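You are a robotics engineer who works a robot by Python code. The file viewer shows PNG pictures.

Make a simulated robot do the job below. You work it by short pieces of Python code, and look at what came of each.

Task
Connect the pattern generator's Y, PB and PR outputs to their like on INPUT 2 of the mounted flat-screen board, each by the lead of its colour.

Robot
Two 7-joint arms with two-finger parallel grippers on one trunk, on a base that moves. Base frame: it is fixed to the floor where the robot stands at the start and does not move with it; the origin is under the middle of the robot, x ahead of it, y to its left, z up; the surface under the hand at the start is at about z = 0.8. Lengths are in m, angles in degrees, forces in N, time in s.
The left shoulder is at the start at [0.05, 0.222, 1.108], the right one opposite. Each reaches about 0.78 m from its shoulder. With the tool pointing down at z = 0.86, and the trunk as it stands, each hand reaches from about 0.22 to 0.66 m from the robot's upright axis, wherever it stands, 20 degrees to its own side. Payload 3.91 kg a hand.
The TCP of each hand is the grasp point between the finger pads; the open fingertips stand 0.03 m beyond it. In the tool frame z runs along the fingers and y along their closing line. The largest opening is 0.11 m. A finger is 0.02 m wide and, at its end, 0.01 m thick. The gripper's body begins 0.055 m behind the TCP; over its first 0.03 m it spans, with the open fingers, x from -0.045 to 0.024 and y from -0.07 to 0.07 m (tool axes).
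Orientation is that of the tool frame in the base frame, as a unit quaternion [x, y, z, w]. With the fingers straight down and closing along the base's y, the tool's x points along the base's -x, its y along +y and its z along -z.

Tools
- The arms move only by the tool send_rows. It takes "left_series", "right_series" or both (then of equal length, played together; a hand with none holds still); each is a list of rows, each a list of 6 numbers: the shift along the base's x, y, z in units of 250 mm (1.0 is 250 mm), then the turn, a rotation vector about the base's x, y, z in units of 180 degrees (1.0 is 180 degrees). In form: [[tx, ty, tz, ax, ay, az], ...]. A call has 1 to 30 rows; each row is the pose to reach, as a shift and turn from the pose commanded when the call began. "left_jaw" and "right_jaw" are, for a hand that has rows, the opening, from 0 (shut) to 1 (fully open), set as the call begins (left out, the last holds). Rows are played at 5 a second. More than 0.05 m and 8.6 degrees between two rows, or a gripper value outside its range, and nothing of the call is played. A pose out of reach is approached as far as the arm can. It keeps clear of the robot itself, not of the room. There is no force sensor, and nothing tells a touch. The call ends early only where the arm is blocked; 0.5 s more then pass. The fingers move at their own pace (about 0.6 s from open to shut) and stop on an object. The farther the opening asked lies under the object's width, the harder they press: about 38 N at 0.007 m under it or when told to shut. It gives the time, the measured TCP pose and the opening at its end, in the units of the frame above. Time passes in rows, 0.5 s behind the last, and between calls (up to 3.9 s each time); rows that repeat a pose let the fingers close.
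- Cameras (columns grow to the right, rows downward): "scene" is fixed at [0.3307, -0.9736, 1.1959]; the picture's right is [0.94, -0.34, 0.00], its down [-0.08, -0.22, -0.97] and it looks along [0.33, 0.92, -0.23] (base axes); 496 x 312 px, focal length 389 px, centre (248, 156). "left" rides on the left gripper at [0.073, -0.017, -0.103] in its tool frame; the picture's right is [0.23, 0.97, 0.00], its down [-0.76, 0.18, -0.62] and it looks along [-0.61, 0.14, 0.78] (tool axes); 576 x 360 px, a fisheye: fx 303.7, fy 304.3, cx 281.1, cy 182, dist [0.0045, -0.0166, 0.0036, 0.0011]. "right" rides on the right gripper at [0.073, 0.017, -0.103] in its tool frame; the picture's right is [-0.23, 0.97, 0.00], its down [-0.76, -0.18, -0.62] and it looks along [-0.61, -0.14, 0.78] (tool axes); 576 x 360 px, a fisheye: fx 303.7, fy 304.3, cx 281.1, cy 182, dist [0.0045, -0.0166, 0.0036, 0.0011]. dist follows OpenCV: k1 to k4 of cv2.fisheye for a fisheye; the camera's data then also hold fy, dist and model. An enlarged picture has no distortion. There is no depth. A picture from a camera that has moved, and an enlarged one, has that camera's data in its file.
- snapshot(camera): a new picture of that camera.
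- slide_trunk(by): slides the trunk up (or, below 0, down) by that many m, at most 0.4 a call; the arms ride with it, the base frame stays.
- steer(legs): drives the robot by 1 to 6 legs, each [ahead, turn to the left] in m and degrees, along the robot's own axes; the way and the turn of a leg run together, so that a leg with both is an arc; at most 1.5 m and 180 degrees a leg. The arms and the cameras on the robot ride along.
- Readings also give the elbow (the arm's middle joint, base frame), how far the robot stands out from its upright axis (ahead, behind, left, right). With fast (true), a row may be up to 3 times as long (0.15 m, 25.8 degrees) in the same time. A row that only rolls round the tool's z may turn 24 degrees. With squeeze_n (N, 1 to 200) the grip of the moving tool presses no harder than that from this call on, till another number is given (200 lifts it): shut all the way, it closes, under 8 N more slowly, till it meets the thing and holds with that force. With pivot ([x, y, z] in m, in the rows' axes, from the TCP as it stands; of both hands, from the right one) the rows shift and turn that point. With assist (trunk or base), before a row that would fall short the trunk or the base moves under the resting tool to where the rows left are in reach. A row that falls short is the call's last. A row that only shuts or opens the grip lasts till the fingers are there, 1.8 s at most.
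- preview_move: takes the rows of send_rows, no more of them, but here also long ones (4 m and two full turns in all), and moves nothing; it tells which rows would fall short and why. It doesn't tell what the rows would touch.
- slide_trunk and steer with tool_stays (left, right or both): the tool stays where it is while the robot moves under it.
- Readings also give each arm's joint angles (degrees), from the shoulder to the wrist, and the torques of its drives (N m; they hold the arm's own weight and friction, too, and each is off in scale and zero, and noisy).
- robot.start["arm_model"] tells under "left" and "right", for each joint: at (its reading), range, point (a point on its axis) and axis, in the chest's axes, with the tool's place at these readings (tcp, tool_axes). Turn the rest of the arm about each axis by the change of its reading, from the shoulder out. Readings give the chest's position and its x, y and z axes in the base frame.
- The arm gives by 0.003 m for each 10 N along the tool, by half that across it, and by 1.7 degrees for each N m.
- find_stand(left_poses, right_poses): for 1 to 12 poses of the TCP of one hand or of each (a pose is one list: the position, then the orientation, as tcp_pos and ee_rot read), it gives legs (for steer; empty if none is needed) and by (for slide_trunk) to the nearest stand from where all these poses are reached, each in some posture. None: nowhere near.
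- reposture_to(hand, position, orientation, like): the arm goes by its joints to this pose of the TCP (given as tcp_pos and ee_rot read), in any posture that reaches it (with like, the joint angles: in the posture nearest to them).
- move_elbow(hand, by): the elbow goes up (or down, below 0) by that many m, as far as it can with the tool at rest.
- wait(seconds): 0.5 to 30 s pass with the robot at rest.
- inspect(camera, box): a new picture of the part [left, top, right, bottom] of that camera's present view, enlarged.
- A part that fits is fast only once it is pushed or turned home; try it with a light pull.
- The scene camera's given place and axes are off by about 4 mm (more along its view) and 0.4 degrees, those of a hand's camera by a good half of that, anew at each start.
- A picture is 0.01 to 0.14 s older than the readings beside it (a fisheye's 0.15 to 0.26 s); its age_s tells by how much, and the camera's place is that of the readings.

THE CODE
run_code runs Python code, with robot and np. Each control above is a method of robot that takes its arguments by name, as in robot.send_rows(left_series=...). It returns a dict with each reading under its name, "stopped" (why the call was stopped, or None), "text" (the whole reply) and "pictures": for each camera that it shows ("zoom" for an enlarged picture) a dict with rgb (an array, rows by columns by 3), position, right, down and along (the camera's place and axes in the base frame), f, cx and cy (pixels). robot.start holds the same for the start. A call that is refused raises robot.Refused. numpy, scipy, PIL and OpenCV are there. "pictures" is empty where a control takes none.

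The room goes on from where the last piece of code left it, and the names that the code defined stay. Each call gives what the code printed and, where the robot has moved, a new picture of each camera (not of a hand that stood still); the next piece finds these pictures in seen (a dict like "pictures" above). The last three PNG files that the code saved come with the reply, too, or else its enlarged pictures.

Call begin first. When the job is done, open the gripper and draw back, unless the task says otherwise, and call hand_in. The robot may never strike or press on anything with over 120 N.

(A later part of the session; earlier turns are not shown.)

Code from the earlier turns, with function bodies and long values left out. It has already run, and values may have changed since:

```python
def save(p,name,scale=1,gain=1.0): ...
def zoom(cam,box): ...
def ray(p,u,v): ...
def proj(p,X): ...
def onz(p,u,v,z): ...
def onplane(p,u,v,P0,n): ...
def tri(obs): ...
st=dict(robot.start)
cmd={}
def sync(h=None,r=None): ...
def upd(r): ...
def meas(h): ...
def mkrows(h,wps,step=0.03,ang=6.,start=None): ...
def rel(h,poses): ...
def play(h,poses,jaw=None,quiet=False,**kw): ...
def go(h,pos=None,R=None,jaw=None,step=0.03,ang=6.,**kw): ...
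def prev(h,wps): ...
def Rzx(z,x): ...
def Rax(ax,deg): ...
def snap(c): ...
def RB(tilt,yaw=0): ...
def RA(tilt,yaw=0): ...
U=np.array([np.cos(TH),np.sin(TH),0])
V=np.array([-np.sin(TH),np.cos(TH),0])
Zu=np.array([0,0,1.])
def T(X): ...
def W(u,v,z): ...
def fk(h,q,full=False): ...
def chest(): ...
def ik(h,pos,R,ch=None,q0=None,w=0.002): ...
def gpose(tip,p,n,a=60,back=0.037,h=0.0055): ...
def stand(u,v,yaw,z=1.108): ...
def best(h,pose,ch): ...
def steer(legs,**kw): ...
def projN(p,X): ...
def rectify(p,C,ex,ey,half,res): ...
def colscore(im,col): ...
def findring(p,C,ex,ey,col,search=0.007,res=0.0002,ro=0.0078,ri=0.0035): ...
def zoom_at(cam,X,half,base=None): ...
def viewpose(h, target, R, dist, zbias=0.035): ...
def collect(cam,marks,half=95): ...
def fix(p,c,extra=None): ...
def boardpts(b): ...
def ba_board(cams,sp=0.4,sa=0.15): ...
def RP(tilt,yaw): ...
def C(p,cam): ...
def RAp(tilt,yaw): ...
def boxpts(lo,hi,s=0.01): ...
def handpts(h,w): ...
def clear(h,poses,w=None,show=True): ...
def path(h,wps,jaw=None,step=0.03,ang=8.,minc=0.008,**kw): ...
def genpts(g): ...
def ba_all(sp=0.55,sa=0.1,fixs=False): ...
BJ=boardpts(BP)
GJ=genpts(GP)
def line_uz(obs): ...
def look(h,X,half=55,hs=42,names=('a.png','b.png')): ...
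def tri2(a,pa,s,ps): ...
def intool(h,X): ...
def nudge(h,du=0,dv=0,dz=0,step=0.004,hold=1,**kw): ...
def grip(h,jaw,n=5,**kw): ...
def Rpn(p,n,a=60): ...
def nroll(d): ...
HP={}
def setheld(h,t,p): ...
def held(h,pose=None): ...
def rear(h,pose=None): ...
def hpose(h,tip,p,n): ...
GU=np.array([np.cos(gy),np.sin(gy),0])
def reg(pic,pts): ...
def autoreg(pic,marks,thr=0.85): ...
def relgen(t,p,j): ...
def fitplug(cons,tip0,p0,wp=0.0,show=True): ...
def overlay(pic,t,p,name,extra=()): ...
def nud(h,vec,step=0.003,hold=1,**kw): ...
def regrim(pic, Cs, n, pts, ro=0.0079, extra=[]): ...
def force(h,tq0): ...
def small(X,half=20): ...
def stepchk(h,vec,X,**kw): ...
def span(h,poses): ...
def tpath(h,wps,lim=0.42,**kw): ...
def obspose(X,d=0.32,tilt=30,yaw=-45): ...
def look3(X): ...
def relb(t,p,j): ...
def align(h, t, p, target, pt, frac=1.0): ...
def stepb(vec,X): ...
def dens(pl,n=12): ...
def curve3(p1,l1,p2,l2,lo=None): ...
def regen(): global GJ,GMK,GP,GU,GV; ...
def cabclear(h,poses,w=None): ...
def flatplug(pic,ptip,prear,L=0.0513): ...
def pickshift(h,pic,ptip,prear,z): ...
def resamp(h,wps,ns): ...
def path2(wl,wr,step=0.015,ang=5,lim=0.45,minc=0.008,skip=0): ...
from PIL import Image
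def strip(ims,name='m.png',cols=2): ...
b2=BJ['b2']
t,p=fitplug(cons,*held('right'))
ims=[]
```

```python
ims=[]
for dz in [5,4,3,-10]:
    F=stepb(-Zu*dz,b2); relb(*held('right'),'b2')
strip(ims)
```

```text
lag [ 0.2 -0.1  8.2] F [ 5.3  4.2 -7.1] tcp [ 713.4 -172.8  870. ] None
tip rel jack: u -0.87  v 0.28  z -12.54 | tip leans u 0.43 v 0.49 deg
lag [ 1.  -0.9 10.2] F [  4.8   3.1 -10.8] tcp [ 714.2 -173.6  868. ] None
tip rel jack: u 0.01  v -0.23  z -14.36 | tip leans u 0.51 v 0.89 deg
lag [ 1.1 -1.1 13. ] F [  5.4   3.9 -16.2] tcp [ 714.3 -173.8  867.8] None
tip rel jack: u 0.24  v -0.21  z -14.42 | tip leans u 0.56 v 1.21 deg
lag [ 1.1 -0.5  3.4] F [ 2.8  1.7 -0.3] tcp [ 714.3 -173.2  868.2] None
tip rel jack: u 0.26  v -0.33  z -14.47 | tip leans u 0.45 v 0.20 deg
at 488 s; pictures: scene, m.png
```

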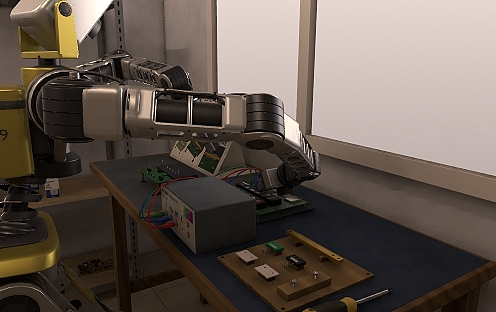

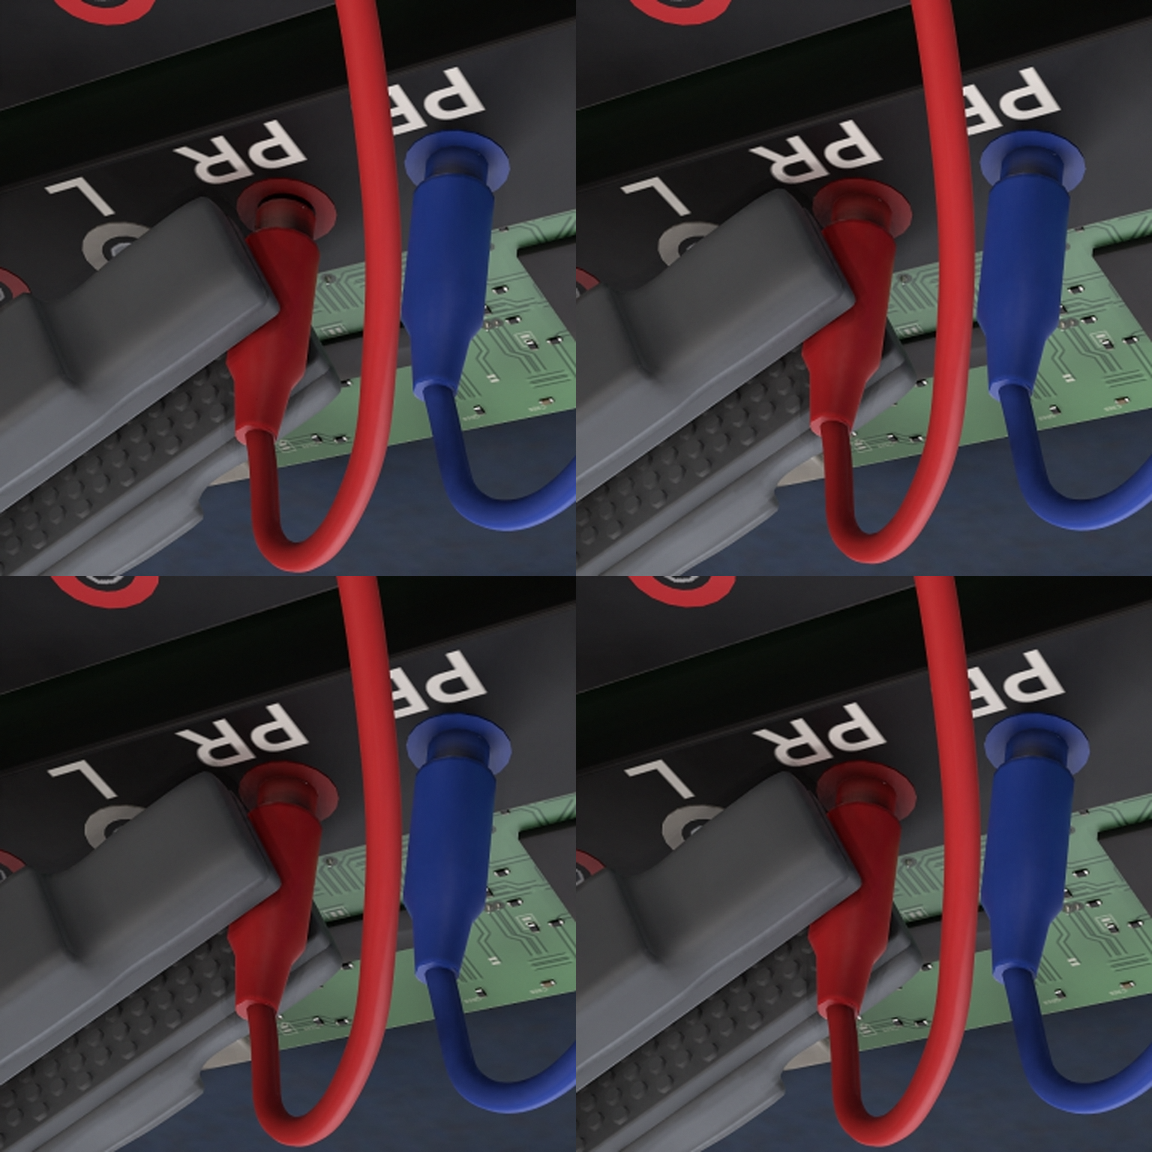

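```python
grip('right',0.22,4)
P,R=cmd['right']; zt=R.apply([0,0,1]); print(T(zt))
play('right',mkrows('right',[(P-zt*0.025+Zu*0.002,R),(P-zt*0.07+Zu*0.03,R)],0.006))
HP['right']=None
o=zoom_at('left',BJ['b1']+Zu*0.02,55); save(o,'c.png',2,1.3)
z1=zoom_at('scene',BJ['b1']+Zu*0.02,22); save(z1,'s.png',2,1.4)
```

```text
right at [ 0.7343 -0.0202  0.8673] err mm [0.8 0.5 2.5] deg 0.1 grip 0.0247 q [86.5, 24.9, -120.1, 61.9, -1.9, 47.9, -104.6]
[ 0.0029  0.8692 -0.4945]
right at [ 0.745  -0.0796  0.9295] err mm [-1.   0.6  0.1] deg 0.4 grip 0.0247 q [97.0, 34.0, -124.3, 68.6, -1.3, 53.8, -102.1]
at 494 s; pictures: scene, right, c.png, s.png
```

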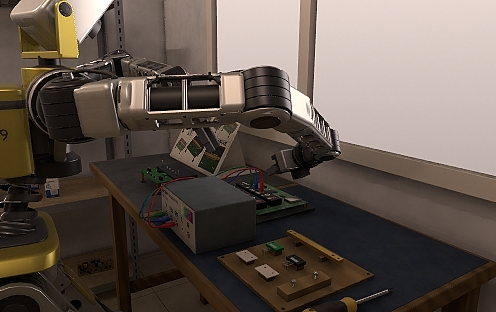

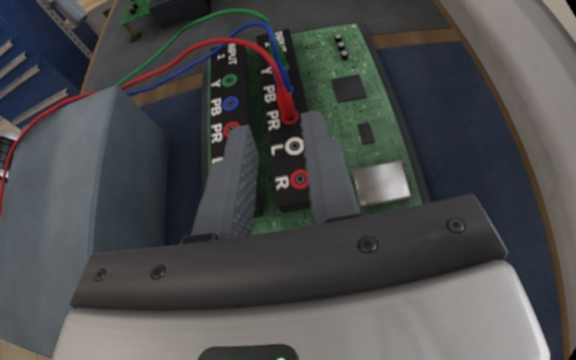

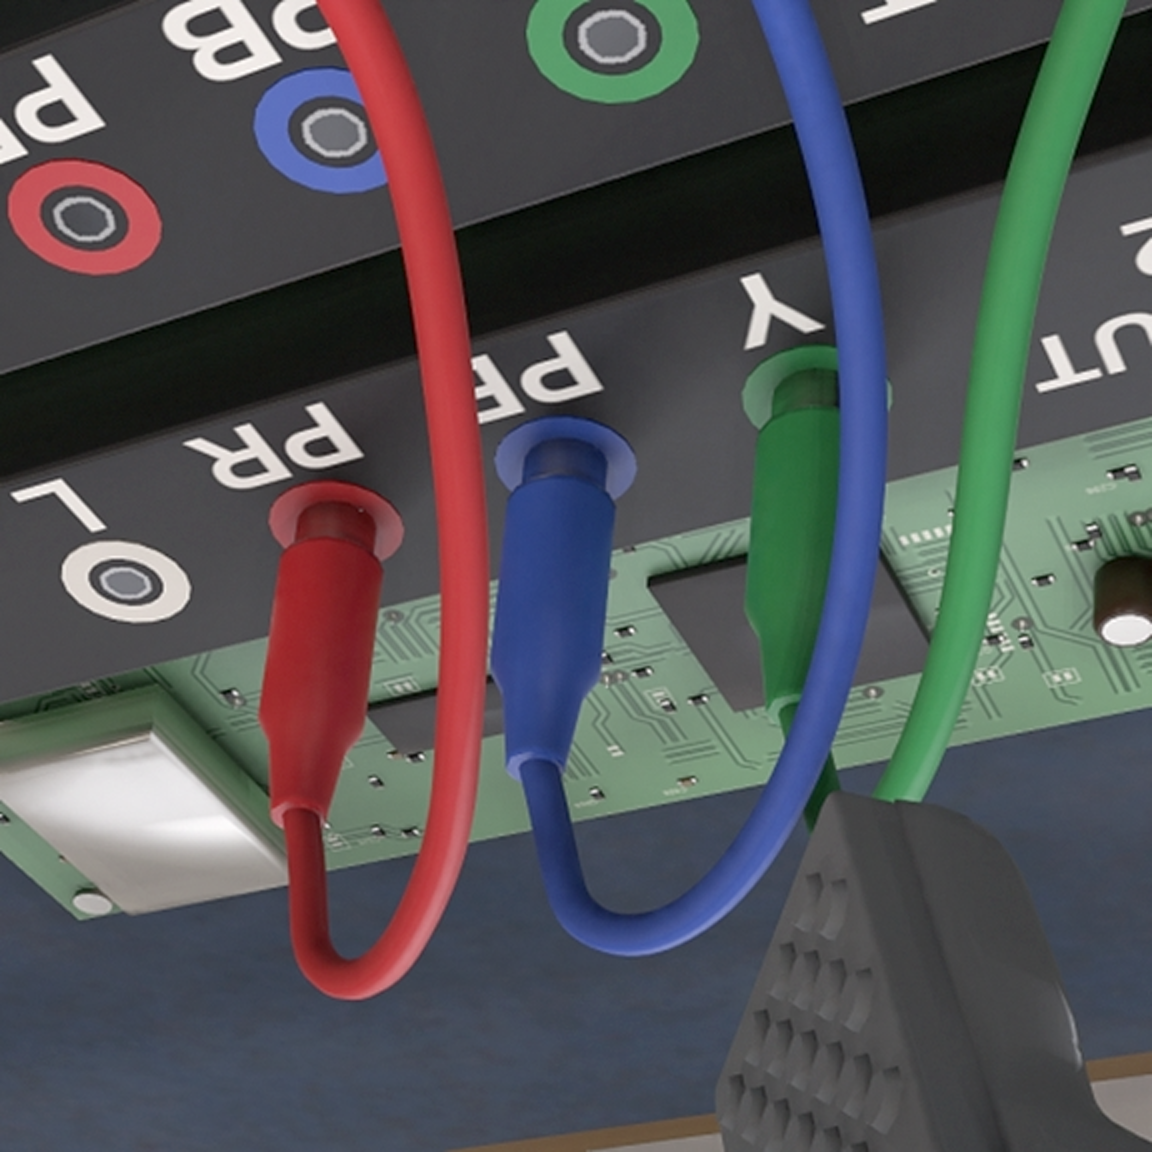

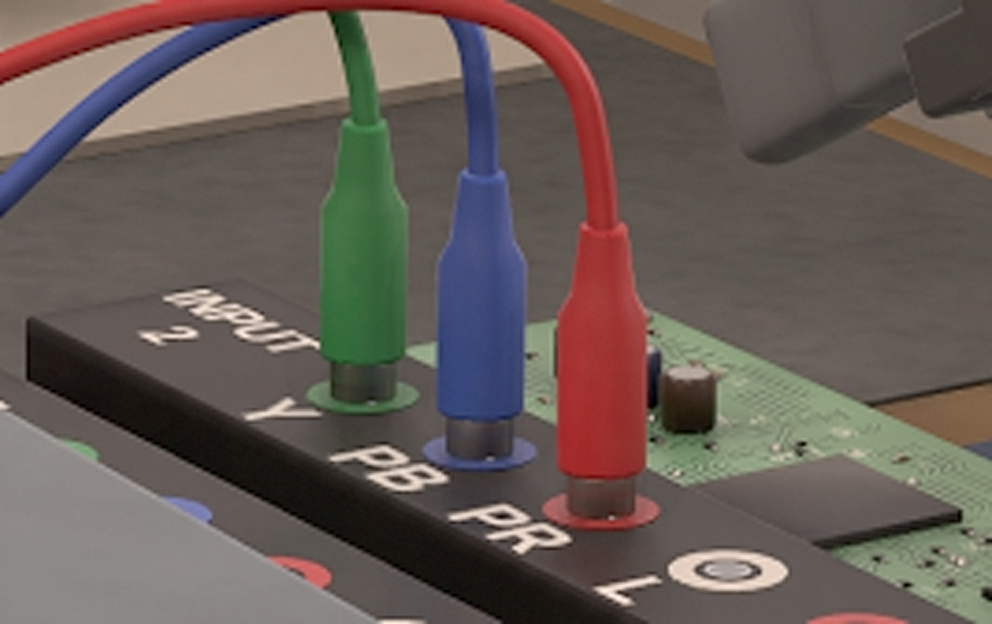

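```python
P,R=cmd['right']; ok1=path('right',[(P+Zu*0.08-V*0.02,R),(P+Zu*0.18-V*0.05-U*0.08,R)],step=0.02)
P,R=cmd['left']; ok2=path('left',[(P+Zu*0.07,R),(P+Zu*0.14+V*0.04-U*0.03,R)],step=0.02)
print(ok1,ok2,T(meas('right')[0]),T(meas('left')[0]),T(np.array(st['right_elbow'])),T(np.array(st['left_elbow'])))
```

```text
clearance [('body-gen', np.float64(65.9), 0), ('finger-board', np.float64(81.7), 0), ('wrist-gen', np.float64(97.1), 0)]
right at [ 0.6784 -0.1461  1.1108] err mm [ 0.3 -0.3  1.4] deg 0.2 grip 0.0247 q [124.7, 54.1, -122.9, 93.0, -12.6, 59.5, -77.4]
clearance [('finger-gen', np.float64(73.6), 0), ('finger-board', np.float64(136.5), 0), ('body-gen', np.float64(140.7), 0)]
left at [0.5545 0.0911 1.1281] err mm [ 0.8 -2.1 -0.8] deg 0.1 grip 0.0496 q [121.3, 49.5, -89.1, 120.8, 103.5, -75.3, 34.9]
True True [ 0.6335 -0.2842  1.1103] [ 0.5613 -0.0262  1.1281] [ 0.3822 -0.5883  1.2203] [0.3919 0.3011 1.2281]
at 499 s; pictures: scene, right, left
```

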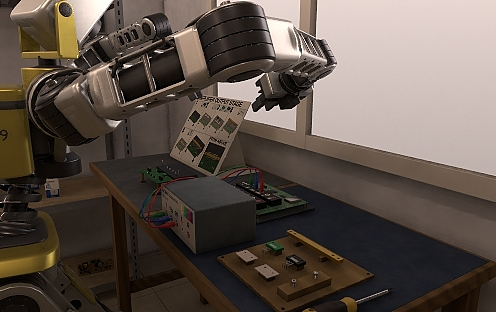

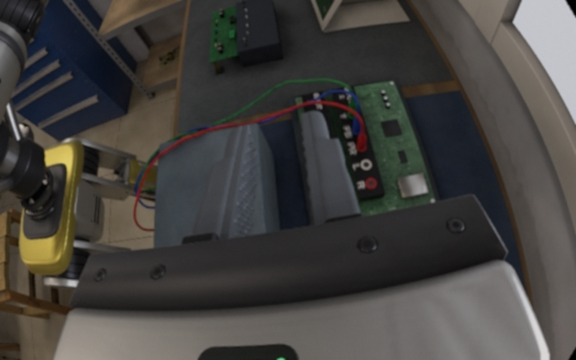

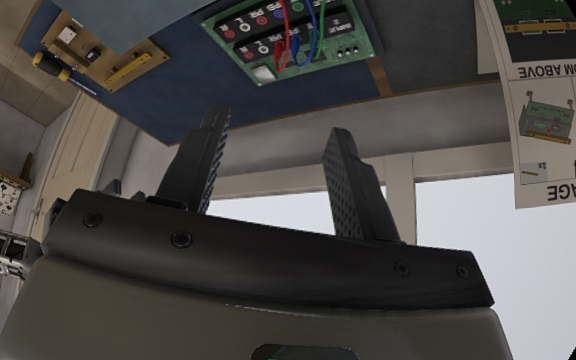

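```python
grip('right',1.0,4); grip('left',1.0,4)
steer([[-0.2,0]])
upd(robot.wait(seconds=3))
z1=zoom_at('scene',GJ['g1']-GU*0.012,16); z2=zoom_at('scene',BJ['b1']+Zu*0.02,22); z3=zoom_at('scene',W(0.55,-0.15,0.87),85)
save(z1,'a.png',2,1.4); save(z2,'b.png',2,1.4); save(z3,'c.png',2,1.4)
print(st['left_grip_width'],st['right_grip_width'])
```

```text
right at [ 0.6787 -0.1463  1.1103] err mm [ 0.6 -0.5  0.9] deg 0.1 grip 0.1099 q [124.5, 54.0, -122.9, 92.9, -12.6, 59.7, -77.5]
left at [0.5547 0.091  1.1277] err mm [ 1.  -2.2 -1.2] deg 0.2 grip 0.1099 q [121.2, 49.5, -89.1, 120.8, 103.5, -75.2, 34.9]
stopped None robot uv [-0.0342 -0.1347] yaw rel -0.3000000000000007 chest [-0.0331 -0.1345  1.1228]
0.1099 0.1099
at 506 s; pictures: scene, right, left, a.png, b.png, c.png
```

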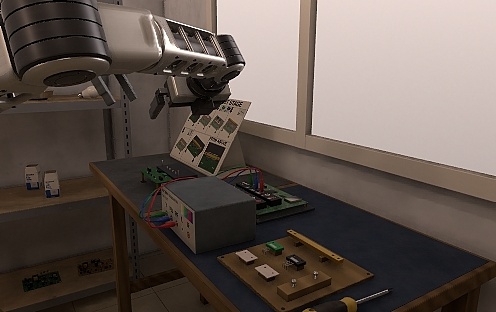

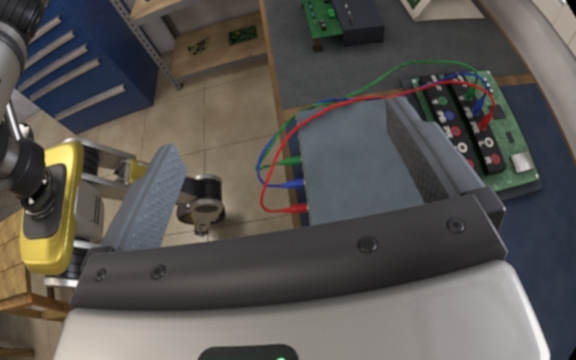

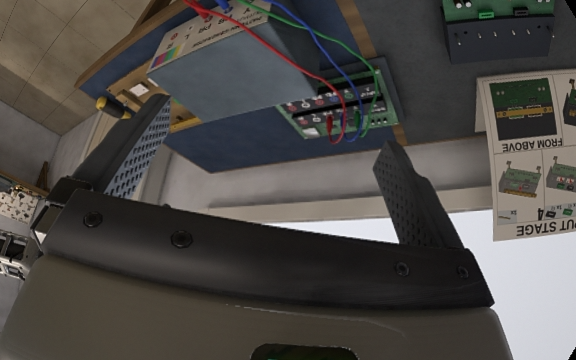

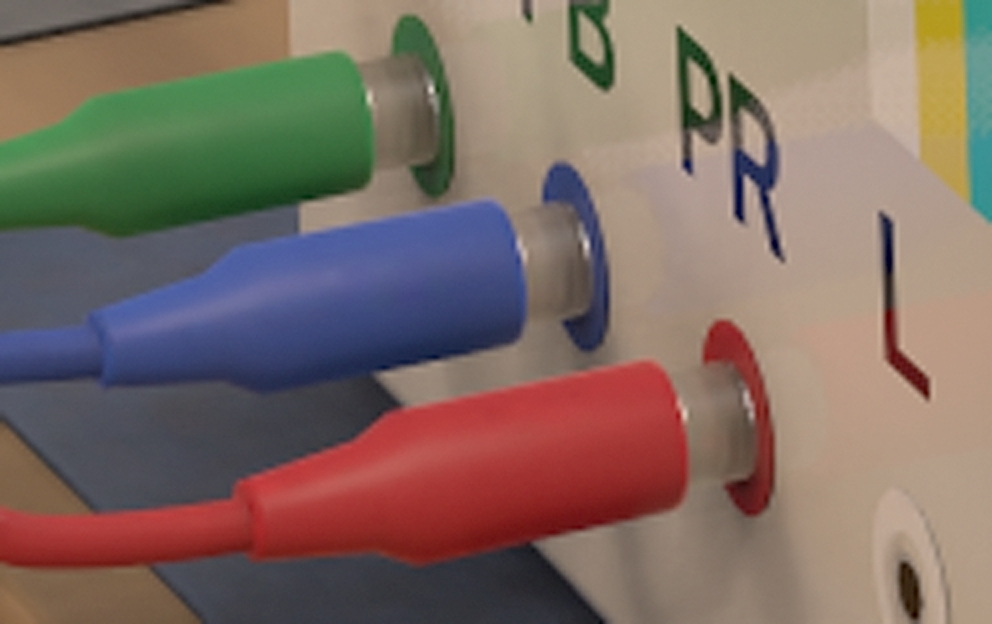

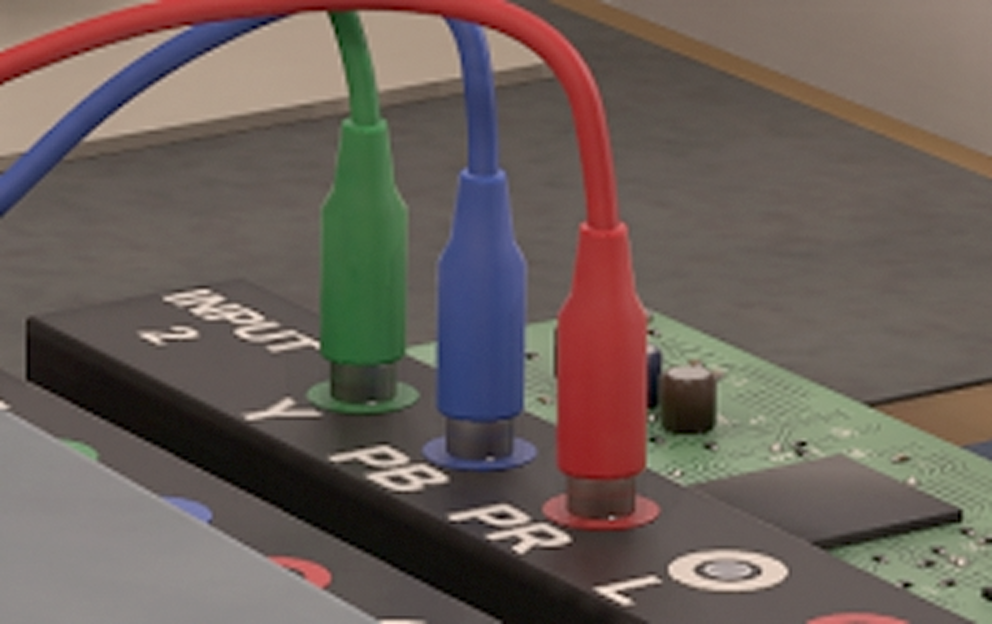

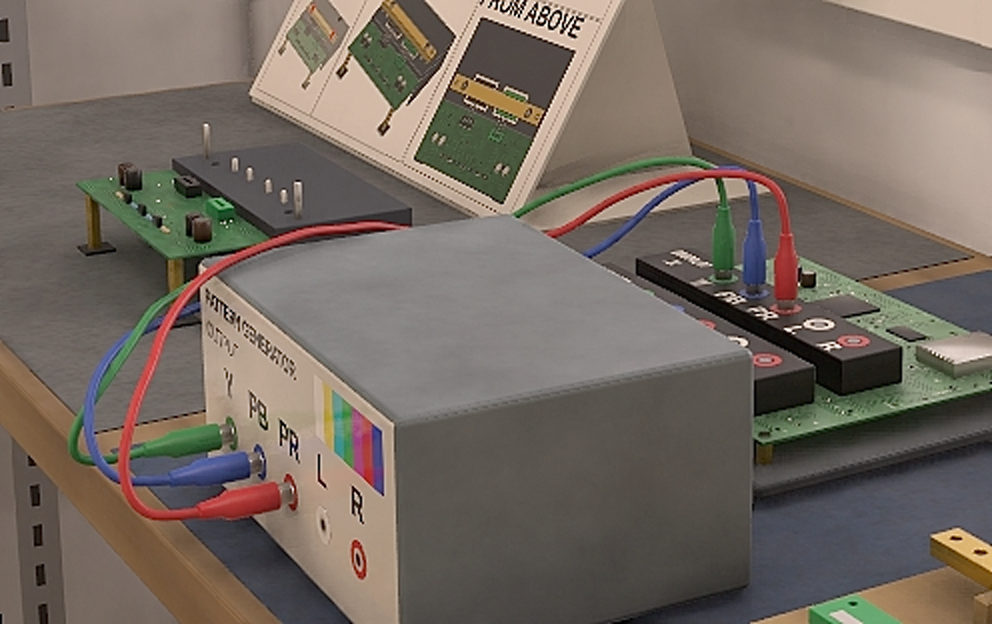

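```python
s0=robot.start['pictures']['scene']['rgb']; s1=robot.snapshot(camera='scene')['pictures']['scene']['rgb']
M=np.vstack([s0[90:,60:460],s1[90:,60:460]]).astype(float)*1.4
Image.fromarray(np.clip(M,0,255).astype(np.uint8)).resize((1000,1110),Image.LANCZOS).save('cmp.png')
```

```text
at 506 s; pictures: cmp.png
```

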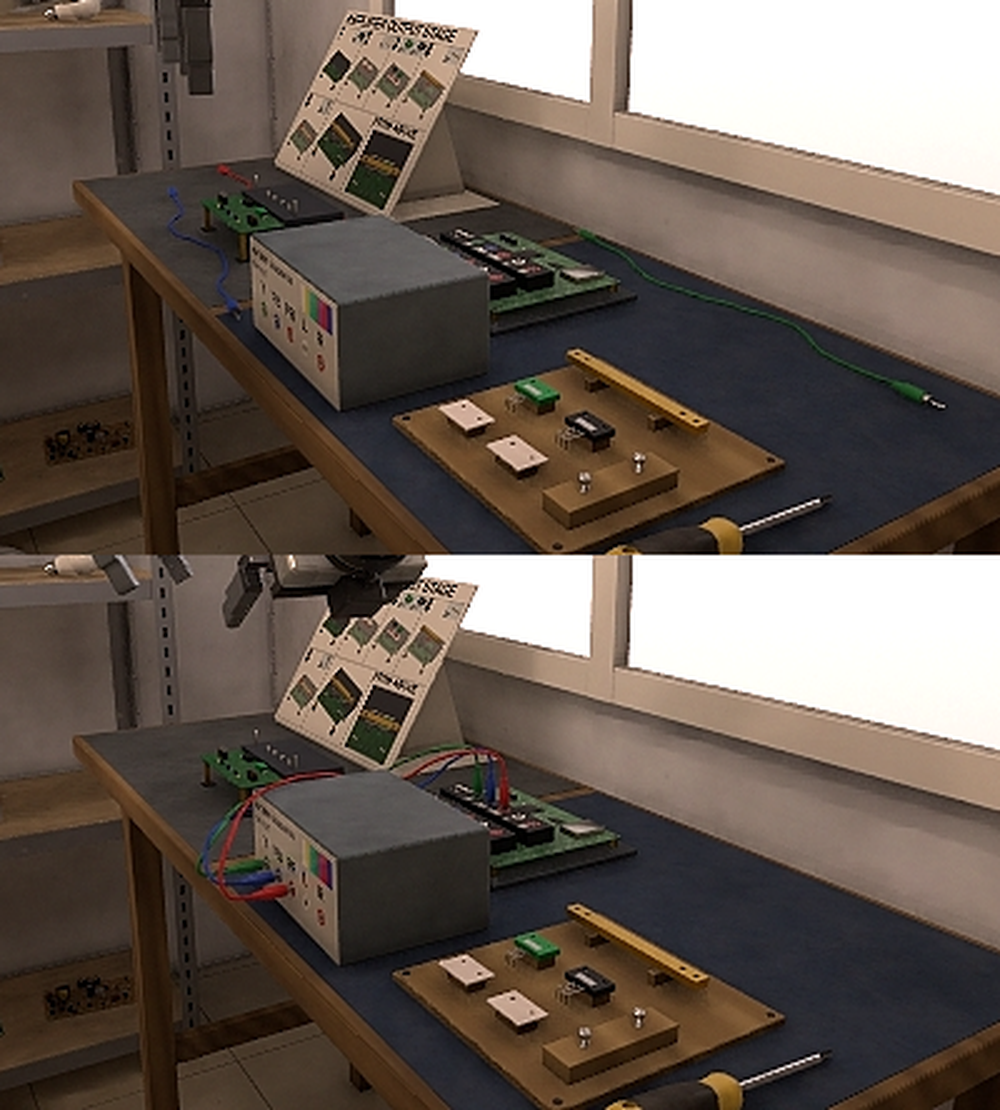

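Request:
hand_in()

```text
Handed in.
```

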